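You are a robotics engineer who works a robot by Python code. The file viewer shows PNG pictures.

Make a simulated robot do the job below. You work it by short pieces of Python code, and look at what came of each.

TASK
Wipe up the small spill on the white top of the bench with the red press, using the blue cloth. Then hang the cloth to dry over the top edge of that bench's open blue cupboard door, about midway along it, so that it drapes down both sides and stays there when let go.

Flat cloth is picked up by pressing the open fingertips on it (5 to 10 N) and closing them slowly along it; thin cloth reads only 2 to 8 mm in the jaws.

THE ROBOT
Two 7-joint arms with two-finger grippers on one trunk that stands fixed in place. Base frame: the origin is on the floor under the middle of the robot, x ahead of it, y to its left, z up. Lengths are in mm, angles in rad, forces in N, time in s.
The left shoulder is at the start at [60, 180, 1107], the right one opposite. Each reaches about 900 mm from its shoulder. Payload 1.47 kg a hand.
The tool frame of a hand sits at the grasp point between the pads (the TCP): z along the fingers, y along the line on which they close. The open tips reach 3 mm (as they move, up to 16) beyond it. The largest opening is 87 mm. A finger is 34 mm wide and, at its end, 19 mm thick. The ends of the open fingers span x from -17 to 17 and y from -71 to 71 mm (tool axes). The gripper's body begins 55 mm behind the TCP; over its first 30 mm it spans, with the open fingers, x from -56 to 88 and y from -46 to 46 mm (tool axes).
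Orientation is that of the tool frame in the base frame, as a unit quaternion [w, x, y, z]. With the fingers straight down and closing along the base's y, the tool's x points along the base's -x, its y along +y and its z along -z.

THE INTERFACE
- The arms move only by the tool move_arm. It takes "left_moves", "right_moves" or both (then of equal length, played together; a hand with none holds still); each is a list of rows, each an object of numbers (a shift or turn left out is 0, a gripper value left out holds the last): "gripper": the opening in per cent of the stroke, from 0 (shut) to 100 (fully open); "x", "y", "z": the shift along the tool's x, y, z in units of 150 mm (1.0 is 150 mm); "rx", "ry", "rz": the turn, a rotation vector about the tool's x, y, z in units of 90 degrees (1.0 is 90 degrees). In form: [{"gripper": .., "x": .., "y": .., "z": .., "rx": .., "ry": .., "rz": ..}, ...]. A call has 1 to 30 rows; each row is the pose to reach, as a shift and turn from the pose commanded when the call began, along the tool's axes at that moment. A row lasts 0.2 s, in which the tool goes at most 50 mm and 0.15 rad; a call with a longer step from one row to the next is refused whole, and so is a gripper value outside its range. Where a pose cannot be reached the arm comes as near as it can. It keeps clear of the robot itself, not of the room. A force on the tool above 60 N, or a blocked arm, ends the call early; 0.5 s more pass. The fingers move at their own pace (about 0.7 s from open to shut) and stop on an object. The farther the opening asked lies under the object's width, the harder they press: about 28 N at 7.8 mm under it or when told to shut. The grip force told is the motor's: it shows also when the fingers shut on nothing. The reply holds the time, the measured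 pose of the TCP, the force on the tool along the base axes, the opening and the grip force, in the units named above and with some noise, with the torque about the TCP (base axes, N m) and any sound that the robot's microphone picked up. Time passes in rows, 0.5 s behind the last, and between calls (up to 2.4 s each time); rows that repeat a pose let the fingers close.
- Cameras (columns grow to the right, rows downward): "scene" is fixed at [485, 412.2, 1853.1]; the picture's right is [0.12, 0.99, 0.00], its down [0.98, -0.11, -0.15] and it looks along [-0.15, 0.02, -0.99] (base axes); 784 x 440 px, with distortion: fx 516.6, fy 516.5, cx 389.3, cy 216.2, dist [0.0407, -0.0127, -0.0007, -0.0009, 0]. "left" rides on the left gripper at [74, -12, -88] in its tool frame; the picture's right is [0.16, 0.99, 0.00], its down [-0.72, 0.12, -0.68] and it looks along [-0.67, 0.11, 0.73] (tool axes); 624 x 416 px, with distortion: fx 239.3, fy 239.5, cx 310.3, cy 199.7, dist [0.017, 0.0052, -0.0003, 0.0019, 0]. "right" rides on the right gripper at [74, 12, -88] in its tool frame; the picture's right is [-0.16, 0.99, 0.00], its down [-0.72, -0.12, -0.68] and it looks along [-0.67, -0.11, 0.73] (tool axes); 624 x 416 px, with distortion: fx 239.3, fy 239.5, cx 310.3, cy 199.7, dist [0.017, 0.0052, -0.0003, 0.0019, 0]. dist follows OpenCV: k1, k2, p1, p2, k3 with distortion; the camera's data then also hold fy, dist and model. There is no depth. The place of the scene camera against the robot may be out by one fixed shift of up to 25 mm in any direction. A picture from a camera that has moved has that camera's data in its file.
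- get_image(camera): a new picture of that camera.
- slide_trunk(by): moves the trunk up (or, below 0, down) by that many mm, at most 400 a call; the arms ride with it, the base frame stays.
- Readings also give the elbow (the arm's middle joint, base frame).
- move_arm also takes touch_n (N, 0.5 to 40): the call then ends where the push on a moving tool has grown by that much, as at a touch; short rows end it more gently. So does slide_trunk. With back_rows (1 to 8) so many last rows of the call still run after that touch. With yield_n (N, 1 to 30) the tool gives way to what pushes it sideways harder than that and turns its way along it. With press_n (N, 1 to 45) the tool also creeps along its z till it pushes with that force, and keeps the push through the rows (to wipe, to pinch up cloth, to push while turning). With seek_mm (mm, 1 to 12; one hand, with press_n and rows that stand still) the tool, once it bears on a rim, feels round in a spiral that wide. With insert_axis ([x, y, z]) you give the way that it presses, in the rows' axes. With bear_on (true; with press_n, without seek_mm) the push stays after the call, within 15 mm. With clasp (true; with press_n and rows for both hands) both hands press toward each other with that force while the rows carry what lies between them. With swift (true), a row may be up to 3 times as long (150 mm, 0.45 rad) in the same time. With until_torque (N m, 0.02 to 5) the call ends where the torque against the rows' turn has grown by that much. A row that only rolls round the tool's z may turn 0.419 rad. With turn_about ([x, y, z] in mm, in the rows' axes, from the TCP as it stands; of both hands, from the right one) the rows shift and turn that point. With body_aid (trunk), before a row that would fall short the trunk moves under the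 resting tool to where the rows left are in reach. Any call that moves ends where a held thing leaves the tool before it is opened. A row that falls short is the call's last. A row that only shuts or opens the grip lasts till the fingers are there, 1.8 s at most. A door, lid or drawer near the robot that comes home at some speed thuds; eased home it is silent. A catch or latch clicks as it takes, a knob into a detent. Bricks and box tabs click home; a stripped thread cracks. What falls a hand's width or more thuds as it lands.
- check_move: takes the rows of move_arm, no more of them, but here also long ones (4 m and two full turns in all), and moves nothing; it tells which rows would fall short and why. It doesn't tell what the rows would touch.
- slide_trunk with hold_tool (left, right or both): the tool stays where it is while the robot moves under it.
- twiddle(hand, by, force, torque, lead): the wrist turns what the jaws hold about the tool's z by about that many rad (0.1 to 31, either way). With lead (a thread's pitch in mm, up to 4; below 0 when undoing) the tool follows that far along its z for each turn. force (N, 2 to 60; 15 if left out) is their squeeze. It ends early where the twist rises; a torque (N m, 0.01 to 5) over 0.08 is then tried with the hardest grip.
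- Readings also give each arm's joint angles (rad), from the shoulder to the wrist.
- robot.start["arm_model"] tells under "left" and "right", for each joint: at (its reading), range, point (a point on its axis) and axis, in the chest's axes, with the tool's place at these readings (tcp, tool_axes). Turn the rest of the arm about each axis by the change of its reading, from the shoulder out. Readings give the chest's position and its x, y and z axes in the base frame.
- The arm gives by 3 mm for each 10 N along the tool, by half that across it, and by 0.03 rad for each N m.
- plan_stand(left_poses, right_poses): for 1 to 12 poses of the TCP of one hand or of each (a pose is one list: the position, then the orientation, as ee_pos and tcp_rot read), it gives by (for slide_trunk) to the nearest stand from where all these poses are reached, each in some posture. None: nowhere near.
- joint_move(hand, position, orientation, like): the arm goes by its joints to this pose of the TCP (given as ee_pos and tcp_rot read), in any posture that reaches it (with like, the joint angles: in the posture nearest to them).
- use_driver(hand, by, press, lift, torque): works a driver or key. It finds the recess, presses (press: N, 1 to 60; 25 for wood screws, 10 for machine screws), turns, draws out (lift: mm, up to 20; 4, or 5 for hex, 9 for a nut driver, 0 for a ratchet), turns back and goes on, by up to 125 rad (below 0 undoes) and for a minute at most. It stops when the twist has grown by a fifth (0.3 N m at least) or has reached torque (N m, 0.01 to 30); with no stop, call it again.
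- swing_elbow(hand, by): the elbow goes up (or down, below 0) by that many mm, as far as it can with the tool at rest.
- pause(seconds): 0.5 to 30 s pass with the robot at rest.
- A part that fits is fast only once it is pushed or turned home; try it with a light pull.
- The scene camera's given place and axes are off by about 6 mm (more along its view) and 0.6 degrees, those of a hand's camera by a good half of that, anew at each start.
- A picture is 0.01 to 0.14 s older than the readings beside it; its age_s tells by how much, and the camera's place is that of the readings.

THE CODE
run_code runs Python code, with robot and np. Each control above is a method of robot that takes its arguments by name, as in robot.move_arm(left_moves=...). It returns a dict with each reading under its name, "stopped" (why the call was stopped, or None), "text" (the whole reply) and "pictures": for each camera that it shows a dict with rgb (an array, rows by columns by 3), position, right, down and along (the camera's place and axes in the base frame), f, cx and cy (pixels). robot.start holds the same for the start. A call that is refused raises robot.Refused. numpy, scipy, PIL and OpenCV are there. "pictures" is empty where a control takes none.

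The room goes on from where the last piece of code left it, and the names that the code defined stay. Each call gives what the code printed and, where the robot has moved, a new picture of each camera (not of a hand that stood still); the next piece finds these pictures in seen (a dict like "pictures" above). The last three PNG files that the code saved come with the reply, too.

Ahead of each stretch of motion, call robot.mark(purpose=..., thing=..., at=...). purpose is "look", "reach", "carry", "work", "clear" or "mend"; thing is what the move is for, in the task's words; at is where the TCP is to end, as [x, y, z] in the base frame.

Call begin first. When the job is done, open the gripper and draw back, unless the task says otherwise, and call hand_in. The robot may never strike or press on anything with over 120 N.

Request:
begin()

```text
The code runs in /workdir/runs/start0.
t: 0.0
left_ee_pos: [364.6, 524.1, 1096.0]
left_tcp_rot: [-0.001, 0.0, 1.0, 0.002]
left_force: [-0.5, 0.0, 0.2]
left_ft_torque: [0.01, 0.05, 0.01]
left_width: 86.8
left_grasp_force: 0.1
left_joint angles: [0.625, 0.089, -0.089, 1.805, -0.3, 1.033, -0.585]
left_elbow: [114.3, 343.3, 1431.6]
right_ee_pos: [570.7, 22.4, 1137.0]
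right_tcp_rot: [0.0, 0.0, 1.0, 0.0]
right_force: [0.3, -0.6, 0.3]
right_ft_torque: [-0.01, 0.0, 0.0]
right_width: 86.8
right_grasp_force: 0.2
right_joint angles: [-0.517, 0.684, -0.061, 1.354, -0.286, 1.276, 0.574]
right_elbow: [285.7, -149.4, 1392.4]
trunk travel left (down, up): [-107.0, 123.0]
chest position: [29.3, -1.0, 1109.1]
chest axes: [[1.0, -0.0002, 0.0], [0.0002, 1.0, 0.0], [0.0, 0.0, 1.0]]
at 0 s; pictures: scene, right, left
```

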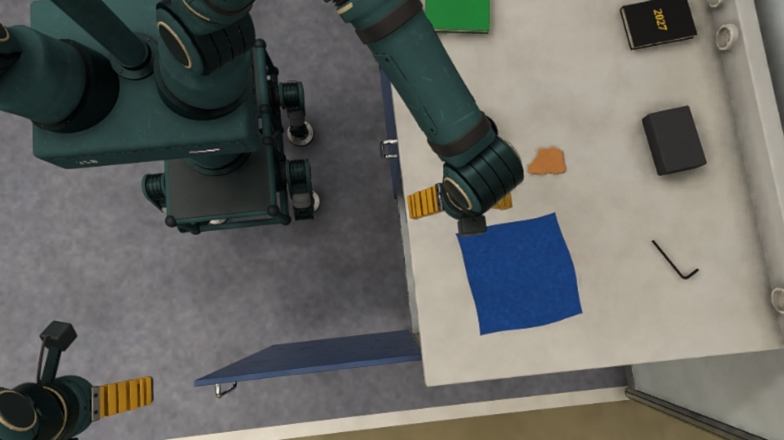

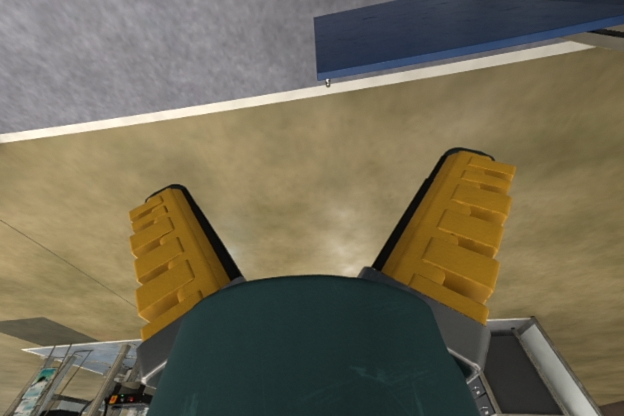

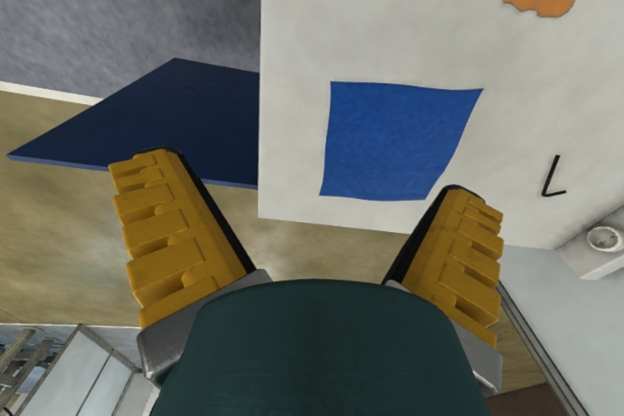

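```python
import numpy as np, cv2
from PIL import Image
from scipy.spatial.transform import Rotation as R
S=robot.start
print(S.keys())
print(S['text'])
for k,p in S['pictures'].items():
    print(k,{a:(b if a!='rgb' else b.shape) for a,b in p.items()})
print(S['arm_model'])
def save(p,name,box=None,s=2):
    im=Image.fromarray(p['rgb'])
    if box: im=im.crop(box)
    im=im.resize((int(im.width*s),int(im.height*s)),Image.LANCZOS); im.save(name)
P0=S['pictures']
save(P0['scene'],'a.png');save(P0['left'],'b.png');save(P0['right'],'c.png')
```

```text
dict_keys(['stopped', 'text', 't', 'left_ee_pos', 'left_tcp_rot', 'left_force', 'left_ft_torque', 'left_width', 'left_grasp_force', 'left_joint angles', 'left_elbow', 'right_ee_pos', 'right_tcp_rot', 'right_force', 'right_ft_torque', 'right_width', 'right_grasp_force', 'right_joint angles', 'right_elbow', 'trunk travel left (down, up)', 'chest position', 'chest axes', 'pictures', 'arm_model'])
t: 0.0
left_ee_pos: [364.6, 524.1, 1096.0]
left_tcp_rot: [-0.001, 0.0, 1.0, 0.002]
left_force: [-0.5, 0.0, 0.2]
left_ft_torque: [0.01, 0.05, 0.01]
left_width: 86.8
left_grasp_force: 0.1
left_joint angles: [0.625, 0.089, -0.089, 1.805, -0.3, 1.033, -0.585]
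left_elbow: [114.3, 343.3, 1431.6]
right_ee_pos: [570.7, 22.4, 1137.0]
right_tcp_rot: [0.0, 0.0, 1.0, 0.0]
right_force: [0.3, -0.6, 0.3]
right_ft_torque: [-0.01, 0.0, 0.0]
right_width: 86.8
right_grasp_force: 0.2
right_joint angles: [-0.517, 0.684, -0.061, 1.354, -0.286, 1.276, 0.574]
right_elbow: [285.7, -149.4, 1392.4]
trunk travel left (down, up): [-107.0, 123.0]
chest position: [29.3, -1.0, 1109.1]
chest axes: [[1.0, -0.0002, 0.0], [0.0002, 1.0, 0.0], [0.0, 0.0, 1.0]]
scene {'position': array([ 485. ,  412.2, 1853.1]), 'right': array([0.1157, 0.9933, 0.    ]), 'down': array([ 0.9824, -0.1145, -0.1479]), 'along': array([-0.1469,  0.0171, -0.989 ]), 'f': 516.6, 'cx': 389.3, 'cy': 216.2, 'fy': 516.5, 'dist': array([ 0.0407, -0.0127, -0.0007, -0.0009,  0.    ]), 'model': 'radial', 'age_s': 0.05, 'rgb': (440, 784, 3)}
right {'position': array([ 497.3,   35.9, 1224. ]), 'right': array([1.575e-01, 9.875e-01, 7.000e-04]), 'down': array([ 0.7232, -0.1159,  0.6809]), 'along': array([ 0.6724, -0.1067, -0.7325]), 'f': 239.3, 'cx': 310.3, 'cy': 199.7, 'fy': 239.5, 'dist': array([ 0.017 ,  0.0052, -0.0003,  0.0019,  0.    ]), 'model': 'radial', 'age_s': 0.037, 'rgb': (416, 624, 3)}
left {'position': array([ 289.6,  510.1, 1184.7]), 'right': array([-0.1595,  0.9872,  0.002 ]), 'down': array([0.724 , 0.1156, 0.68  ]), 'along': array([ 0.6712,  0.1099, -0.7331]), 'f': 239.3, 'cx': 310.3, 'cy': 199.7, 'fy': 239.5, 'dist': array([ 0.017 ,  0.0052, -0.0003,  0.0019,  0.    ]), 'model': 'radial', 'age_s': 0.028, 'rgb': (416, 624, 3)}
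{'left': {'at': [0.62448, 0.08971, -0.08831, 1.80432, -0.29932, 1.03323, -0.58486], 'range': [[-2.25147, 2.25147], [-1.46608, 2.05949], [-2.56563, 2.56563], [0.03491, 2.56563], [-2.86234, 2.86234], [-2.00713, 2.00713], [-3.00197, 3.00197]], 'point': [[30.0, 122.9, -155.6], [30.0, 179.7, 0.0], [37.9, 222.4, 100.2], [84.7, 343.8, 322.5], [170.9, 414.2, 298.3], [334.5, 522.8, 181.5], [334.5, 522.9, 111.5]], 'axis': [[0.0, 0.3429, 0.9394], [-0.5847, 0.762, -0.2782], [-0.0727, -0.3908, -0.9176], [-0.6538, 0.7135, -0.252], [-0.7159, -0.4754, 0.5113], [-0.5524, 0.8336, 0.0015], [0.0001, -0.0017, 1.0]], 'slides': [False, False, False, False, False, False, False], 'tcp': [334.5, 523.1, -10.9], 'tool_axes': [[-1.0, -0.0004, 0.0001], [-0.0004, 1.0, 0.0018], [-0.0001, 0.0017, -1.0]]}, 'right': {'at': [-0.51732, 0.68469, -0.06056, 1.35472, -0.28536, 1.27671, 0.57474], 'range': [[-2.25147, 2.25147], [-1.46608, 2.05949], [-2.56563, 2.56563], [0.03491, 2.56563], [-2.86234, 2.86234], [-2.00713, 2.00713], [-3.00197, 3.00197]], 'point': [[30.0, -122.9, -155.6], [30.0, -179.7, 0.0], [90.0, -176.6, 91.2], [256.4, -149.7, 285.9], [357.3, -97.0, 289.2], [540.9, 21.9, 223.0], [540.9, 21.9, 153.0]], 'axis': [[0.0, 0.3429, -0.9394], [-0.4946, 0.8164, 0.298], [0.5497, 0.0282, 0.8349], [-0.4529, 0.8499, 0.2694], [0.8035, 0.52, -0.2898], [-0.5434, 0.8395, 0.0], [0.0001, 0.0, -1.0]], 'slides': [False, False, False, False, False, False, False], 'tcp': [540.9, 21.9, 30.6], 'tool_axes': [[-1.0, 0.0002, -0.0001], [0.0002, 1.0, 0.0], [0.0001, 0.0, -1.0]]}}
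at 0 s; pictures: a.png, b.png, c.png
```

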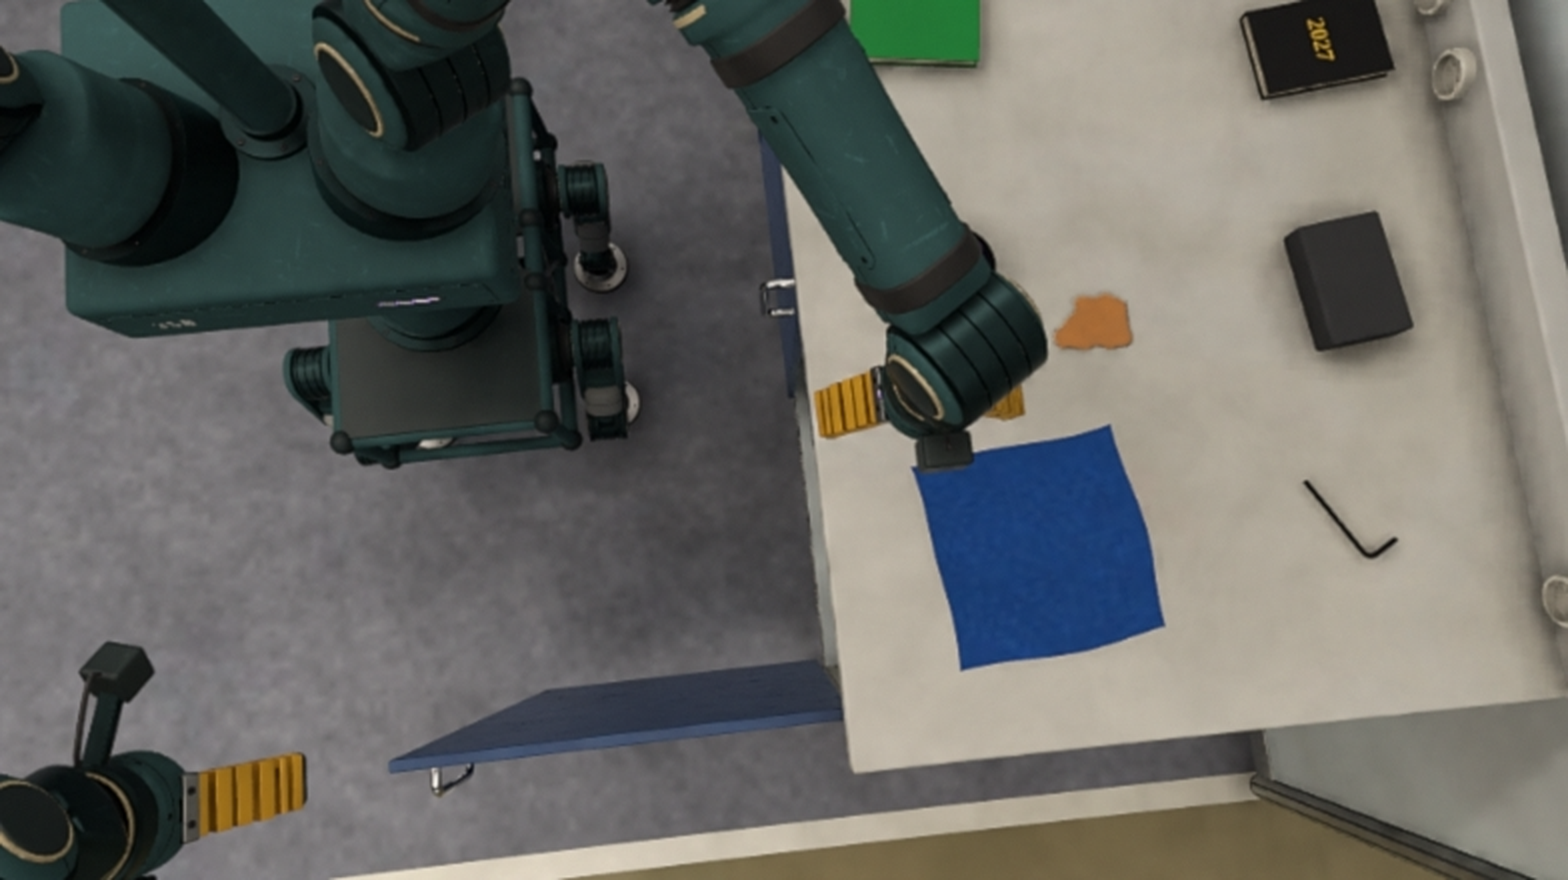

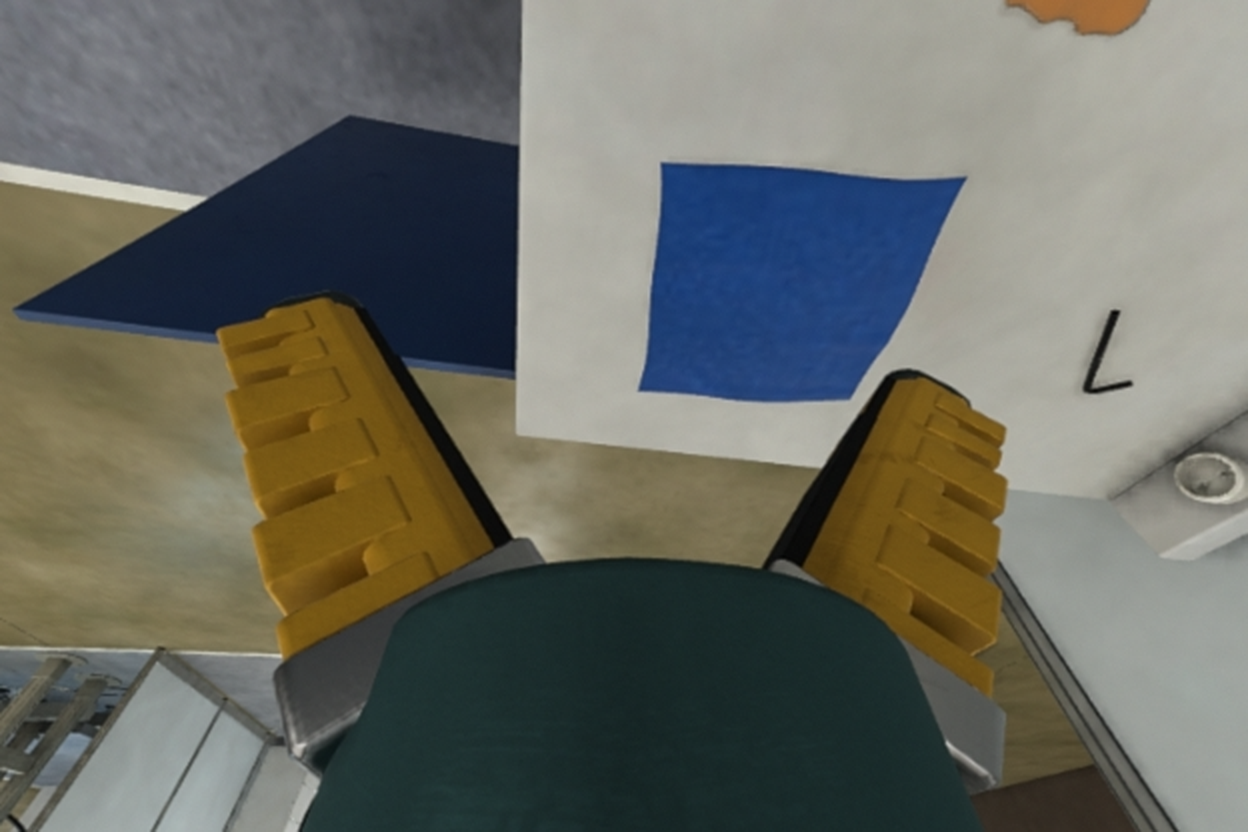

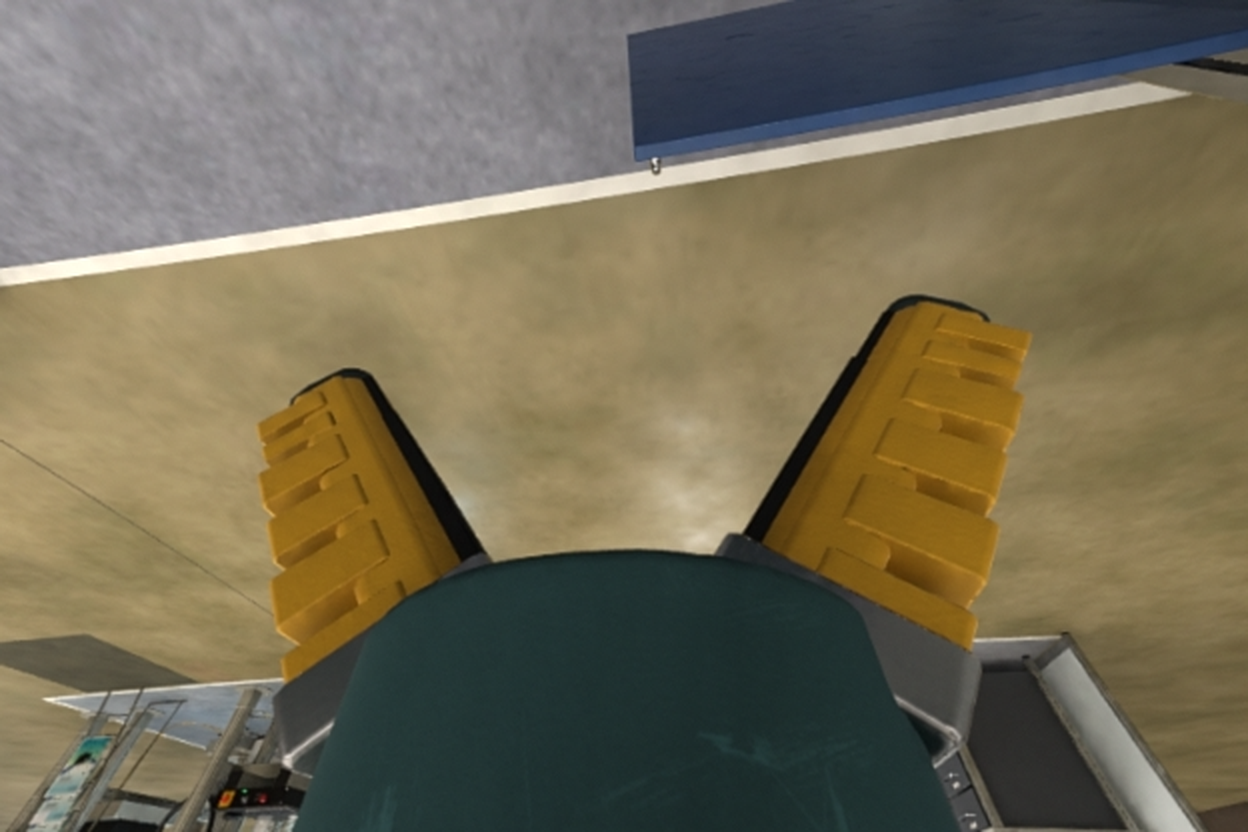

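```python
def ray(p,u,v):
    K=np.array([[p['f'],0,p['cx']],[0,p['fy'],p['cy']],[0,0,1]])
    n=cv2.undistortPoints(np.array([[[u,v]]],float),K,np.array(p['dist']))[0,0]
    d=n[0]*np.array(p['right'])+n[1]*np.array(p['down'])+np.array(p['along'])
    return np.array(p['position'],float),d/np.linalg.norm(d)
def onz(p,u,v,z):
    o,d=ray(p,u,v); return o+d*(z-o[2])/d[2]
def onx(p,u,v,x):
    o,d=ray(p,u,v); return o+d*(x-o[0])/d[0]
def tri(*obs):
    A=np.zeros((3,3));b=np.zeros(3);rs=[]
    for p,u,v in obs:
        o,d=ray(p,u,v);M=np.eye(3)-np.outer(d,d);A+=M;b+=M@o;rs.append((o,M))
    X=np.linalg.solve(A,b)
    return X.round(1),[round(np.linalg.norm(M@(X-o)),1) for o,M in rs]
def proj(p,X):
    X=np.atleast_2d(X)-np.array(p['position'])
    c=np.stack([X@p['right'],X@p['down'],X@p['along']],1)
    K=np.array([[p['f'],0,p['cx']],[0,p['fy'],p['cy']],[0,0,1]])
    return cv2.projectPoints(c,np.zeros(3),np.zeros(3),K,np.array(p['dist']))[0][:,0]
sc,L,Rr=P0['scene'],P0['left'],P0['right']
h=lambda p,u,v:(p,u/2-.25,v/2-.25)
print('cloth',tri(h(sc,912,467),h(L,661,162)))
print('cloth',tri(h(sc,1110,425),h(L,967,177)))
print('cloth',tri(h(sc,1165,626),h(L,851,399)))
print('cloth',tri(h(sc,961,670),h(L,638,390)))
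print('bench corner',tri(h(sc,853,772),h(L,516,434)))
print('key',tri(h(sc,1305,481),h(L,1116,311)),tri(h(sc,1397,540),h(L,1132,383)))
print('door tip near',tri(h(sc,389,762),h(L,14,309),h(Rr,634,148)))
print('door tip far',tri(h(sc,390,773),h(L,19,319),h(Rr,635,161)))
print('door bottom',tri(h(sc,547,690),h(L,349,115),h(Rr,627,35)))
save(sc,'a.png',(180,310,440,410),6)
save(L,'b.png',(0,120,280,220),5)
save(Rr,'c.png',(300,0,624,100),5)
```

```text
cloth (array([384.3, 553.6, 848.2]), [np.float64(1.2), np.float64(1.2)])
cloth (array([364.3, 754.8, 846.1]), [np.float64(1.4), np.float64(1.4)])
cloth (array([562. , 774.3, 848.8]), [np.float64(1.7), np.float64(1.7)])
cloth (array([581.5, 574.2, 849.5]), [np.float64(0.2), np.float64(0.2)])
bench corner (array([662.1, 461.4, 847.9]), [np.float64(0.2), np.float64(0.2)])
key (array([439.8, 930.3, 851.1]), [np.float64(2.4), np.float64(2.4)]) (array([ 504.7, 1006.2,  851. ]), [np.float64(3.5), np.float64(3.5)])
door tip near (array([606.5,  25.5, 816.6]), [np.float64(4.1), np.float64(2.1), np.float64(3.7)])
door tip far (array([615.9,  25.5, 818.1]), [np.float64(3.0), np.float64(1.9), np.float64(3.1)])
door bottom (array([607.2,  24.5, 120.5]), [np.float64(6.9), np.float64(3.6), np.float64(6.4)])
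at 0 s; pictures: a.png, b.png, c.png
```

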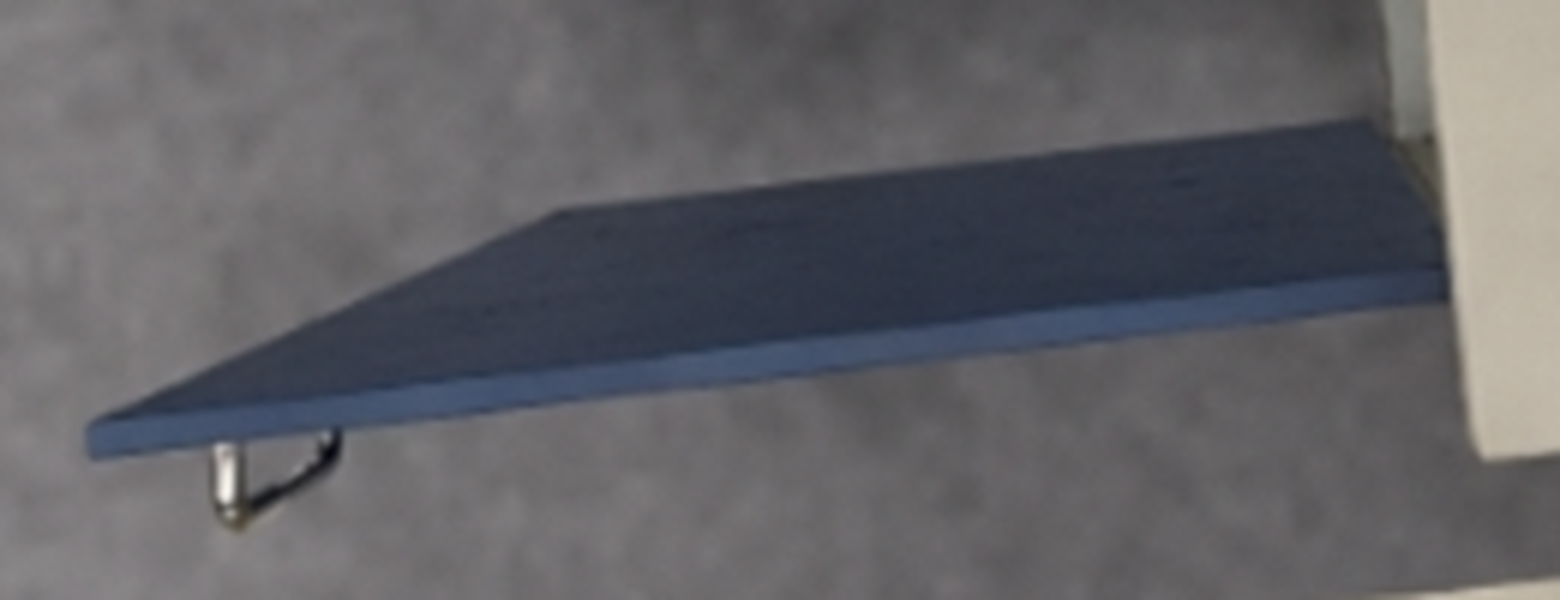

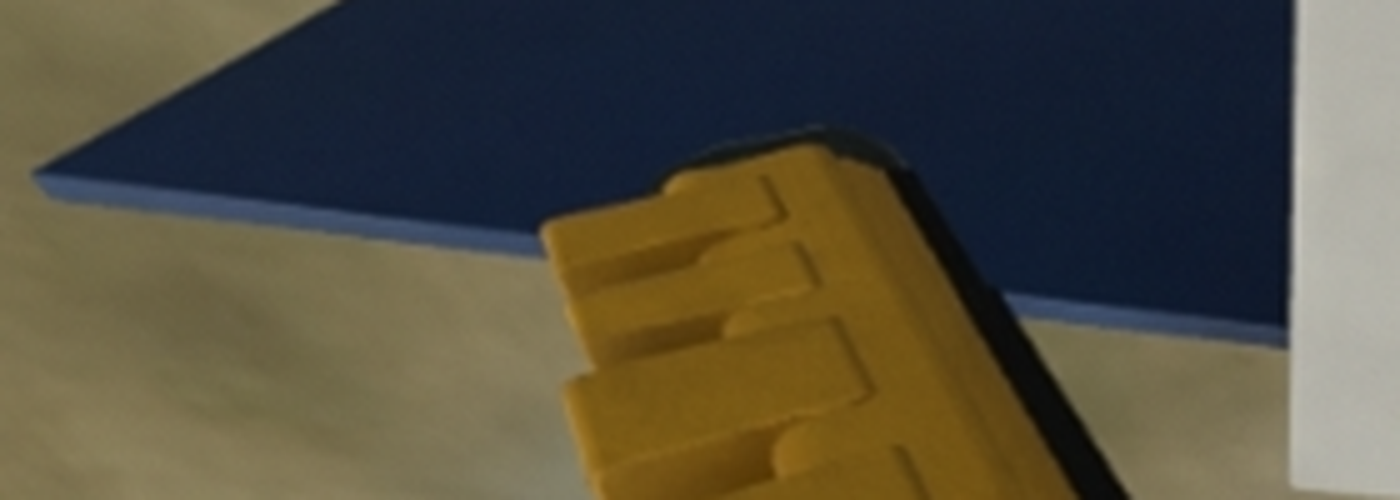

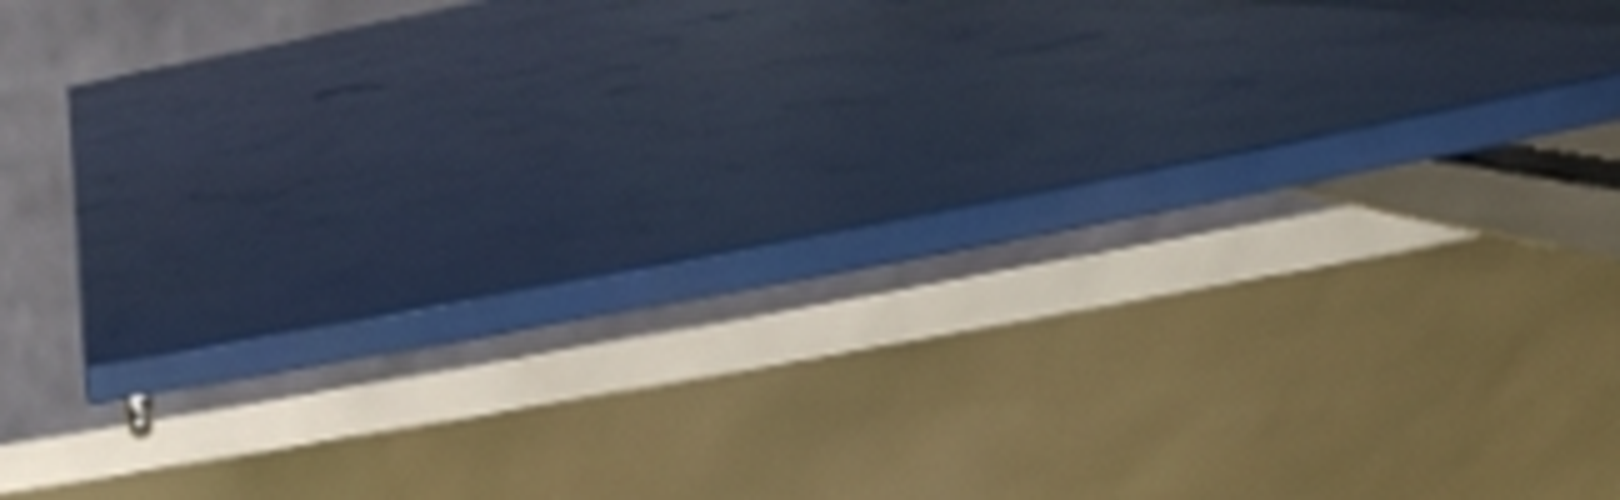

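```python
def spillmask(p):
    a=p['rgb'].astype(int); return (a[...,0]-a[...,2]>60)&(a[...,0]-a[...,1]>40)
m=spillmask(sc); m[:,:525]=0; m[185:]=0; m[:130]=0
cs,_=cv2.findContours(m.astype(np.uint8),cv2.RETR_EXTERNAL,cv2.CHAIN_APPROX_SIMPLE)
c=max(cs,key=cv2.contourArea)[:,0]
SP=np.array([onz(sc,u,v,848) for u,v in c]);print(SP.min(0),SP.max(0),SP.mean(0)); print(SP[:,:2].round())
for u,v in [(1007,3),(1040,22),(1090,35),(1135,25),(1150,2)]: print(onz(*h(L,u,v),848).round())
z=817
for u,v in [(87,424),(90,461),(1445,267),(1448,301),(800,340),(800,376)]:
    print('sc',onz(sc,180+u/6-.5,310+v/6-.5,z).round(1))
for u,v in [(33,174),(46,198),(1286,327),(1286,348)]:
    print('L',onz(L,u/5-.5,120+v/5-.5,z).round(1))
for u,v in [(86,367),(88,404),(1600,73),(1600,126)]:
    print('R',onz(Rr,300+u/5-.5,v/5-.5,z).round(1))
print('hinge bottom',onx(sc,180+1368/6,310+119/6,607))
for n,u,v in [('green',980,67),('green',870,65),('box',1318,350),('box',1285,240),('book',1262,98),('edge',783,170),('edge',853,772),('edge',1560,699)]:
    print(n,onz(*h(sc,u,v),848).round())
print('wall',onz(*h(sc,800,822),0),onz(*h(Rr,300,225),0))
save(sc,'a.png',(440,120,620,350),5)
```

```text
[235.47491402 714.3218663  848.        ] [286.64880661 786.30182893 848.        ] [262.58834271 755.7569824  848.        ]
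[[236. 765.]
 [238. 762.]
 [235. 743.]
 [238. 742.]
 [239. 740.]
 [247. 739.]
 [249. 736.]
 [251. 736.]
 [260. 725.]
 [262. 724.]
 [264. 722.]
 [264. 720.]
 [267. 716.]
 [275. 714.]
 [280. 718.]
 [282. 731.]
 [284. 733.]
 [285. 743.]
 [283. 745.]
 [284. 749.]
 [282. 751.]
 [283. 757.]
 [285. 759.]
 [287. 774.]
 [285. 777.]
 [285. 781.]
 [282. 785.]
 [276. 786.]
 [274. 785.]
 [267. 786.]
 [265. 784.]
 [251. 786.]
 [249. 785.]
 [247. 785.]
 [242. 782.]
 [242. 780.]
 [240. 778.]
 [239. 776.]
 [237. 775.]]
[281. 717. 848.]
[285. 740. 848.]
[287. 771. 848.]
[280. 791. 848.]
[271. 790. 848.]
sc [604.   21.2 817. ]
sc [615.5  21.5 817. ]
sc [607.5 458.8 817. ]
sc [618.1 458.4 817. ]
sc [605.7 249.2 817. ]
sc [616.9 248.1 817. ]
L [604.  28. 817.]
L [614.3  25.6 817. ]
L [603.6 453.9 817. ]
L [614.6 454.  817. ]
R [607.7  28.5 817. ]
R [618.3  27.6 817. ]
R [608.4 426.  817. ]
R [621.  434.1 817. ]
hinge bottom [607.         458.73912316 148.44138045]
green [-19. 680. 848.]
green [-35. 567. 848.]
box [315. 967. 848.]
box [200. 956. 848.]
book [ 49. 960. 848.]
edge [ 67. 465. 848.]
edge [662. 461. 848.]
edge [ 669. 1123.  848.]
wall [882.01559407 402.07129851   0.        ] [ 879.76348285 -867.04462054    0.        ]
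at 0 s; pictures: a.png
```

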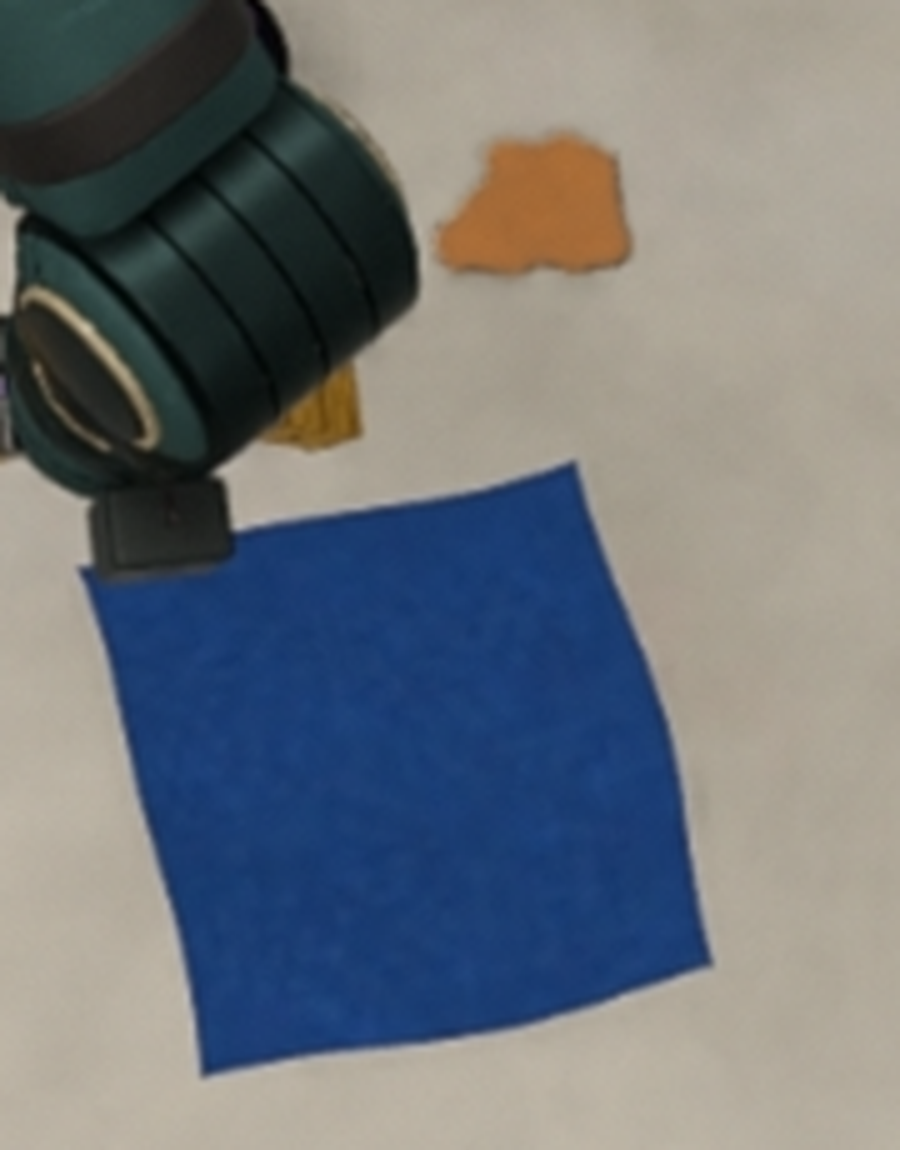

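```python
from scipy.spatial.transform import Slerp
from scipy.interpolate import CubicSpline, PchipInterpolator
def q2R(q): return R.from_quat([q[1],q[2],q[3],q[0]])
def R2q(r): q=r.as_quat(); return [q[3],q[0],q[1],q[2]]
DOWN=q2R([0,0,1,0])
def ori(yaw,tilt=0): return R.from_euler('y',tilt,degrees=True)*R.from_euler('z',yaw,degrees=True)*DOWN
last=S
def cur(): return np.array(last['left_ee_pos'],float),q2R(last['left_tcp_rot'])
def mkrows(ps,rs=None,gs=None,base=None):
    p0,r0=base if base else cur(); rows=[]
    for i,p in enumerate(ps):
        d=r0.inv().apply(np.array(p)-p0)/150
        w=(r0.inv()*rs[i]).as_rotvec()/(np.pi/2) if rs is not None else np.zeros(3)
        row=dict(x=float(d[0]),y=float(d[1]),z=float(d[2]),rx=float(w[0]),ry=float(w[1]),rz=float(w[2]))
        if gs is not None: row['gripper']=float(gs[i])
        rows.append(row)
    return rows
def ease(n,a=.25):
    t=(np.arange(n)+.5)/n; v=np.minimum(1,np.minimum(t,1-t)/a); return np.cumsum(v)/v.sum()
def path(way,n,r1=None,g=None,a=.25):
    p0,r0=cur(); W=np.array([p0]+list(way),float)
    s=np.r_[0,np.cumsum(np.linalg.norm(np.diff(W,axis=0),axis=1))]
    f=PchipInterpolator(s,W); D=f(np.linspace(0,s[-1],500))
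    l=np.r_[0,np.cumsum(np.linalg.norm(np.diff(D,axis=0),axis=1))]
    e=np.clip(ease(n,a),0,1); ps=np.stack([np.interp(e*l[-1],l,D[:,k]) for k in range(3)],1)
    rs=Slerp([0,1],R.concatenate([r0,r1]))(e) if r1 is not None else None
    return mkrows(ps,rs,None if g is None else [g]*n)
def go(rows,**k):
    global last
    last=robot.move_arm(left_moves=rows,**k)
    print('\n'.join(l for l in last['text'].split('\n') if not l.startswith(('right_','chest axes')))); return last
em=onz(sc,440+330/5-.5,120+521/5-.5,848); print(em, onz(*h(L,812,169),848))
ux=np.array([.995,.102,0]); G=np.array([377,654.5,848])+48*ux; print(G)
rows=path([[G[0]-8,G[1]-18,975],[G[0],G[1],900]],16,ori(95.8),60)
print(robot.check_move(left_moves=rows)['text'])
poses=[[*G[:2],860,*R2q(ori(95.8))],[200,800,862,*R2q(ori(95.8))],[300,800,862,*R2q(ori(95.8))],[680,245,1000,*R2q(ori(90))],[660,245,860,*R2q(ori(90))],[570,245,820,*R2q(ori(90))]]
print(robot.plan_stand(left_poses=[[float(x) for x in p] for p in poses])['text'])
```

```text
[376.86450979 654.10603131 848.        ] [373.20764211 651.58693252 848.        ]
[424.76  659.396 848.   ]
every row is in reach
by: 0.0
at 0 s; pictures: scene
```

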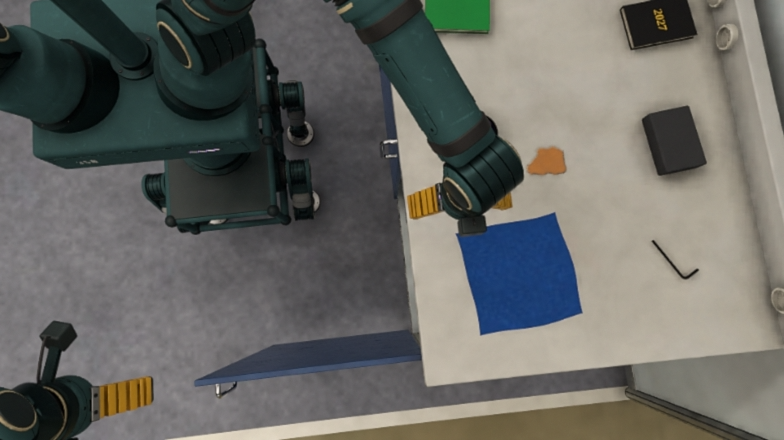

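```python
G=np.array([423,658.5,848.])
robot.mark(purpose='reach',thing='blue cloth',at=[423,658.5,860])
rows=path([[G[0]-8,G[1]-18,975],[G[0],G[1],892]],16,ori(95.8),60)
go(rows);
```

```text
t: 3.7
left_ee_pos: [422.9, 657.5, 892.4]
left_tcp_rot: [0.0, 0.741, -0.672, 0.002]
left_force: [-0.6, -0.3, -0.4]
left_ft_torque: [-0.01, 0.01, 0.02]
left_width: 53.2
left_grasp_force: 4.1
left_joint angles: [0.675, 0.731, -0.377, 1.312, 0.059, 0.85, 0.71]
left_elbow: [260.3, 431.8, 1279.6]
left joints allow a turn about the tool's z of: [4.189, -2.793]
trunk travel left (down, up): [-107.0, 123.0]
chest position: [29.2, -1.0, 1109.1]
at 4 s; pictures: scene, left
```

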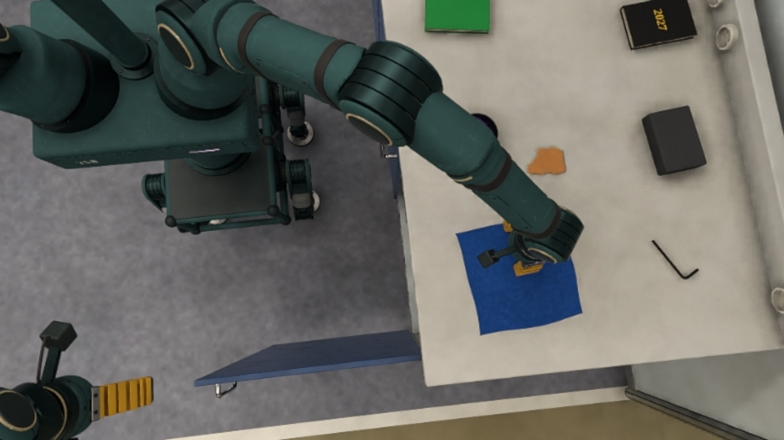

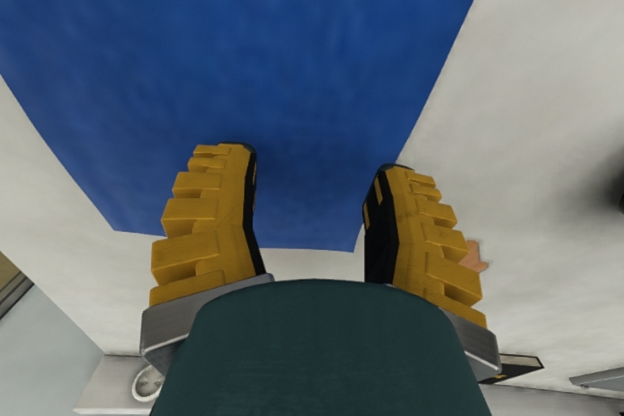

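```python
P1=dict(seen); s1,L1=P1['scene'],P1['left']
save(s1,'a.png',(440,80,580,200),8)
save(sc,'b.png',(440,80,580,200),8)
save(L1,'c.png',(400,60,624,300),4)
for u,v in [(474,0),(440,72),(410,135),(354,251),(114,231)]: print(onz(L1,u,v,848).round(1))
for z in (848,900,950):
    print(z,[onz(s1,u,v,z).round() for u,v in [(472,114),(485,114),(495,122),(498,132),(497,138)]])
print(onz(L1,620,205,848))
```

```text
[374.  573.7 848. ]
[370.7 600.6 848. ]
[366.8 634.8 848. ]
[355.  753.3 848. ]
[562.9 778.8 848. ]
848 [array([148., 620., 848.]), array([151., 646., 848.]), array([170., 664., 848.]), array([191., 667., 848.]), array([203., 663., 848.])]
900 [array([165., 609., 900.]), array([168., 634., 900.]), array([186., 651., 900.]), array([206., 653., 900.]), array([218., 650., 900.])]
950 [array([182., 599., 950.]), array([185., 622., 950.]), array([202., 638., 950.]), array([221., 641., 950.]), array([232., 637., 950.])]
[190.9857176  647.83469934 848.        ]
at 4 s; pictures: a.png, b.png, c.png
```

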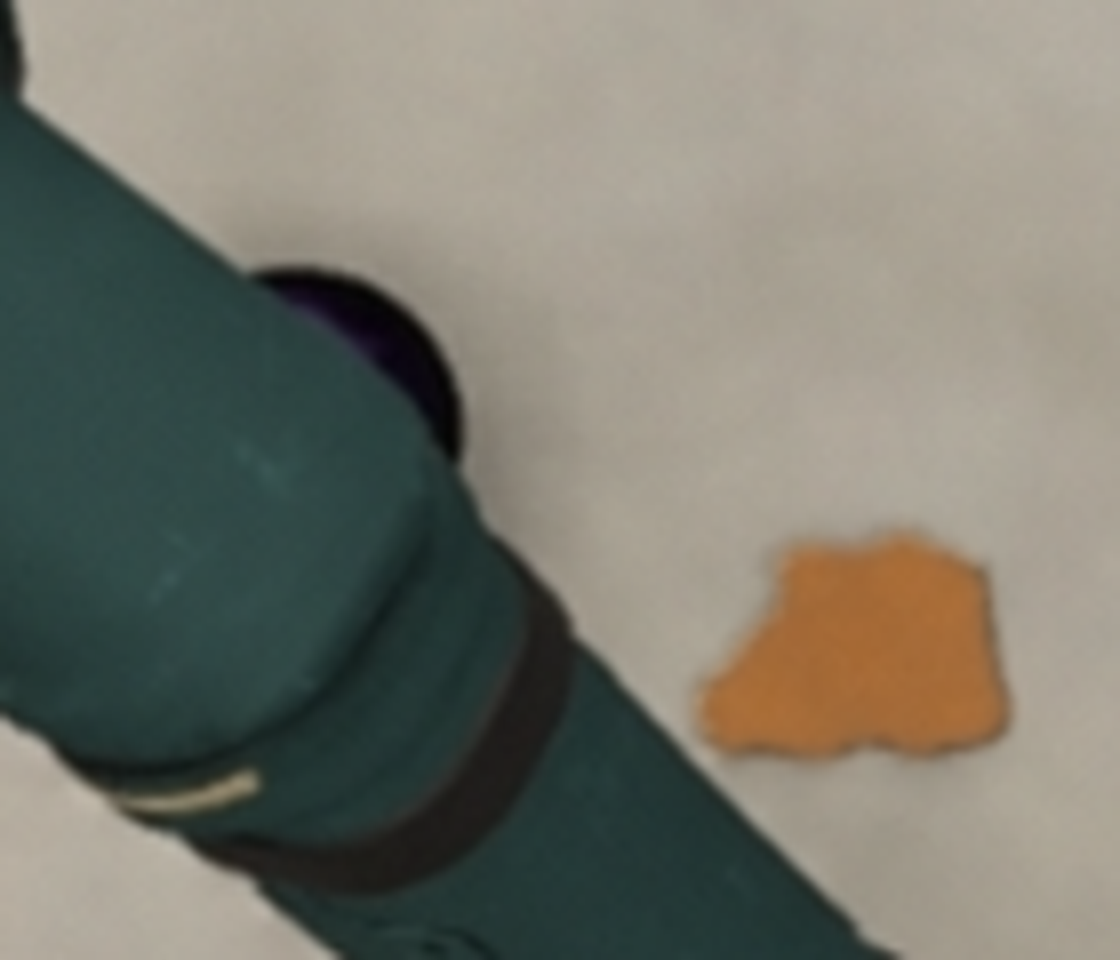

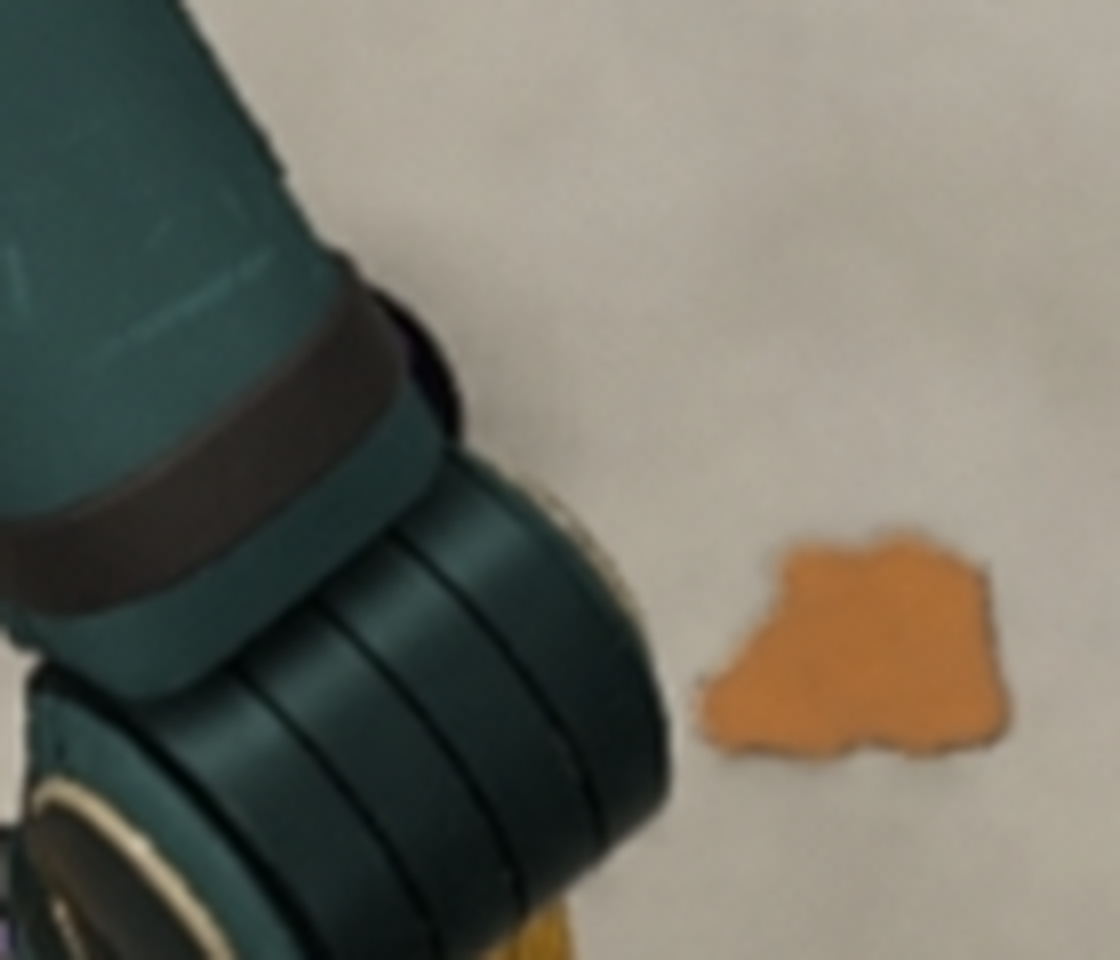

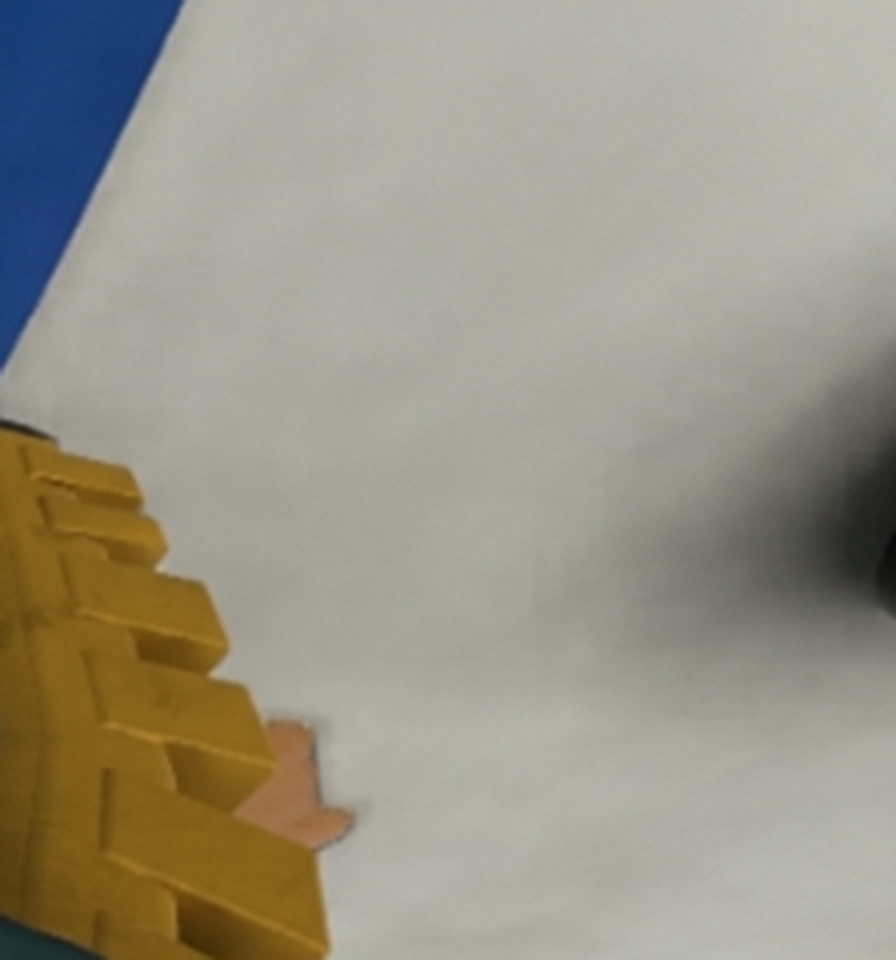

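```python
print(tri(h(L,967,177),(L1,354,251)),tri(h(L,851,399),(L1,114,231)))
print([onz(L1,623,v,850).round() for v in (60,100,130,160,190,215)])
robot.mark(purpose='reach',thing='blue cloth',at=[419,657.5,863])
p0,r0=cur()
ps=[[p0[0]-4*min(1,(i+1)/4),657.5,p0[2]-4*(i+1)] for i in range(10)]
go(mkrows(ps),touch_n=3);
```

```text
(array([360.1, 746.7, 855.6]), [np.float64(2.1), np.float64(2.1)]) (array([560. , 774.4, 850.9]), [np.float64(0.1), np.float64(0.1)])
[array([294., 577., 850.]), array([274., 590., 850.]), array([256., 603., 850.]), array([234., 618., 850.]), array([208., 636., 850.]), array([182., 654., 850.])]
t: 5.9
left_ee_pos: [419.6, 656.9, 867.1]
left_tcp_rot: [0.002, 0.741, -0.672, 0.002]
left_force: [-0.2, -0.3, -0.8]
left_ft_torque: [0.0, 0.01, -0.01]
left_width: 53.2
left_grasp_force: 3.7
left_joint angles: [0.696, 0.771, -0.37, 1.314, 0.07, 0.808, 0.698]
left_elbow: [265.3, 435.8, 1266.4]
left joints allow a turn about the tool's z of: [4.189, -2.793]
trunk travel left (down, up): [-107.0, 123.0]
chest position: [29.1, -1.3, 1109.1]
stopped in row 9 (left hand): the force on the tool changed by as much as was asked; the commanded pose now lies on the row's line, as far along as the tool got
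at 6 s; pictures: scene, left
```

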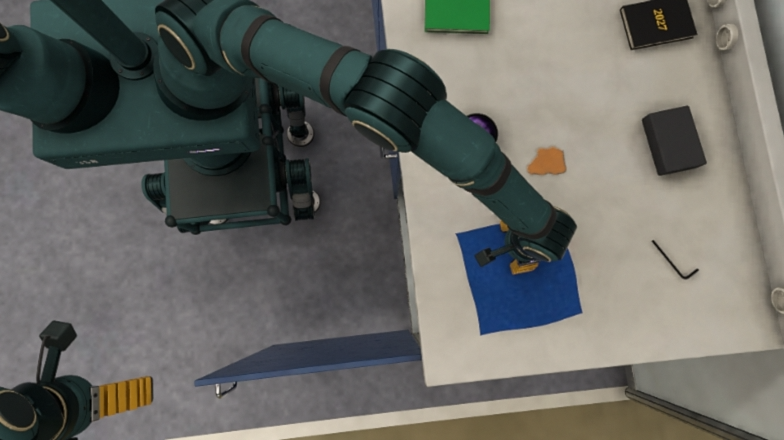

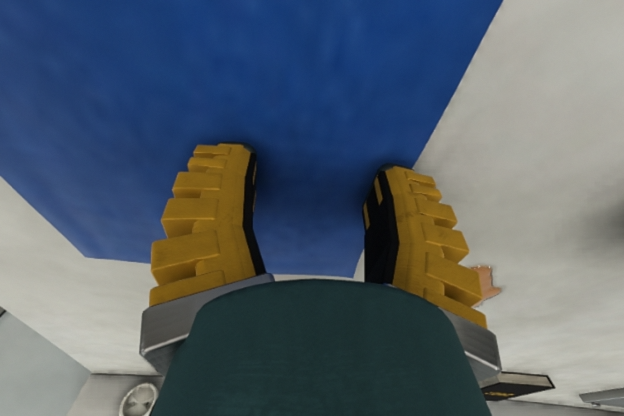

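```python
P2=dict(seen)
robot.mark(purpose='reach',thing='blue cloth',at=[419.6,657,867])
gs=[60]*4+list(np.linspace(56,0,15))+[0]
go([dict(gripper=float(g)) for g in gs],press_n=7);
```

```text
t: 13.5
left_ee_pos: [419.4, 657.6, 864.7]
left_tcp_rot: [-0.002, 0.74, -0.672, 0.005]
left_force: [1.8, 0.5, 7.8]
left_mean force: [-0.33, -0.14, 6.62]
left_ft_torque: [0.03, -0.05, 0.06]
left_width: 0.0
left_grasp_force: 24.4
left_joint angles: [0.7, 0.771, -0.367, 1.316, 0.077, 0.799, 0.691]
left_elbow: [263.3, 441.1, 1265.8]
left joints allow a turn about the tool's z of: [4.189, -2.793]
trunk travel left (down, up): [-107.0, 123.0]
chest position: [28.6, -0.5, 1108.5]
at 14 s; pictures: scene, left
```

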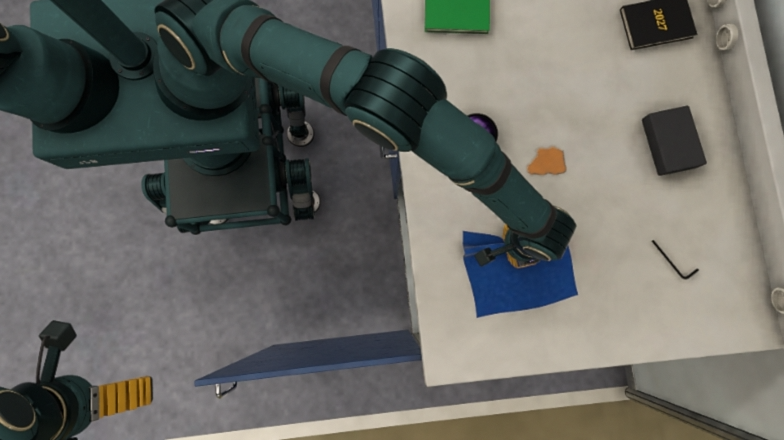

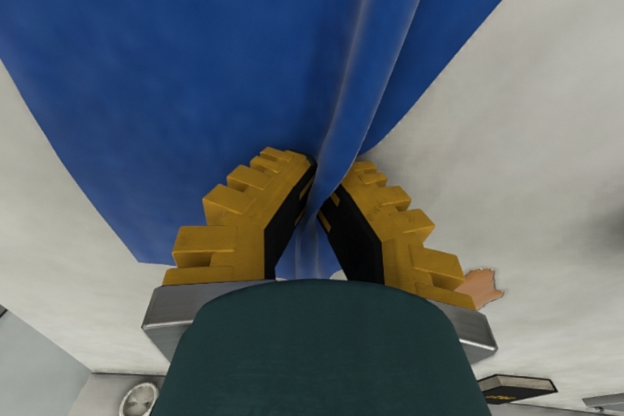

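```python
P3=dict(seen)
save(P3['scene'],'a.png',(430,90,620,340),5)
save(P3['left'],'b.png',(160,0,520,300),4)
s3=P3['scene']
for u,v in [(463,231),(477,317),(577,294),(463,256)]: print(onz(s3,u,v,850).round())
```

```text
[382. 569. 850.]
[548. 573. 850.]
[527. 768. 850.]
[430. 563. 850.]
at 14 s; pictures: a.png, b.png
```

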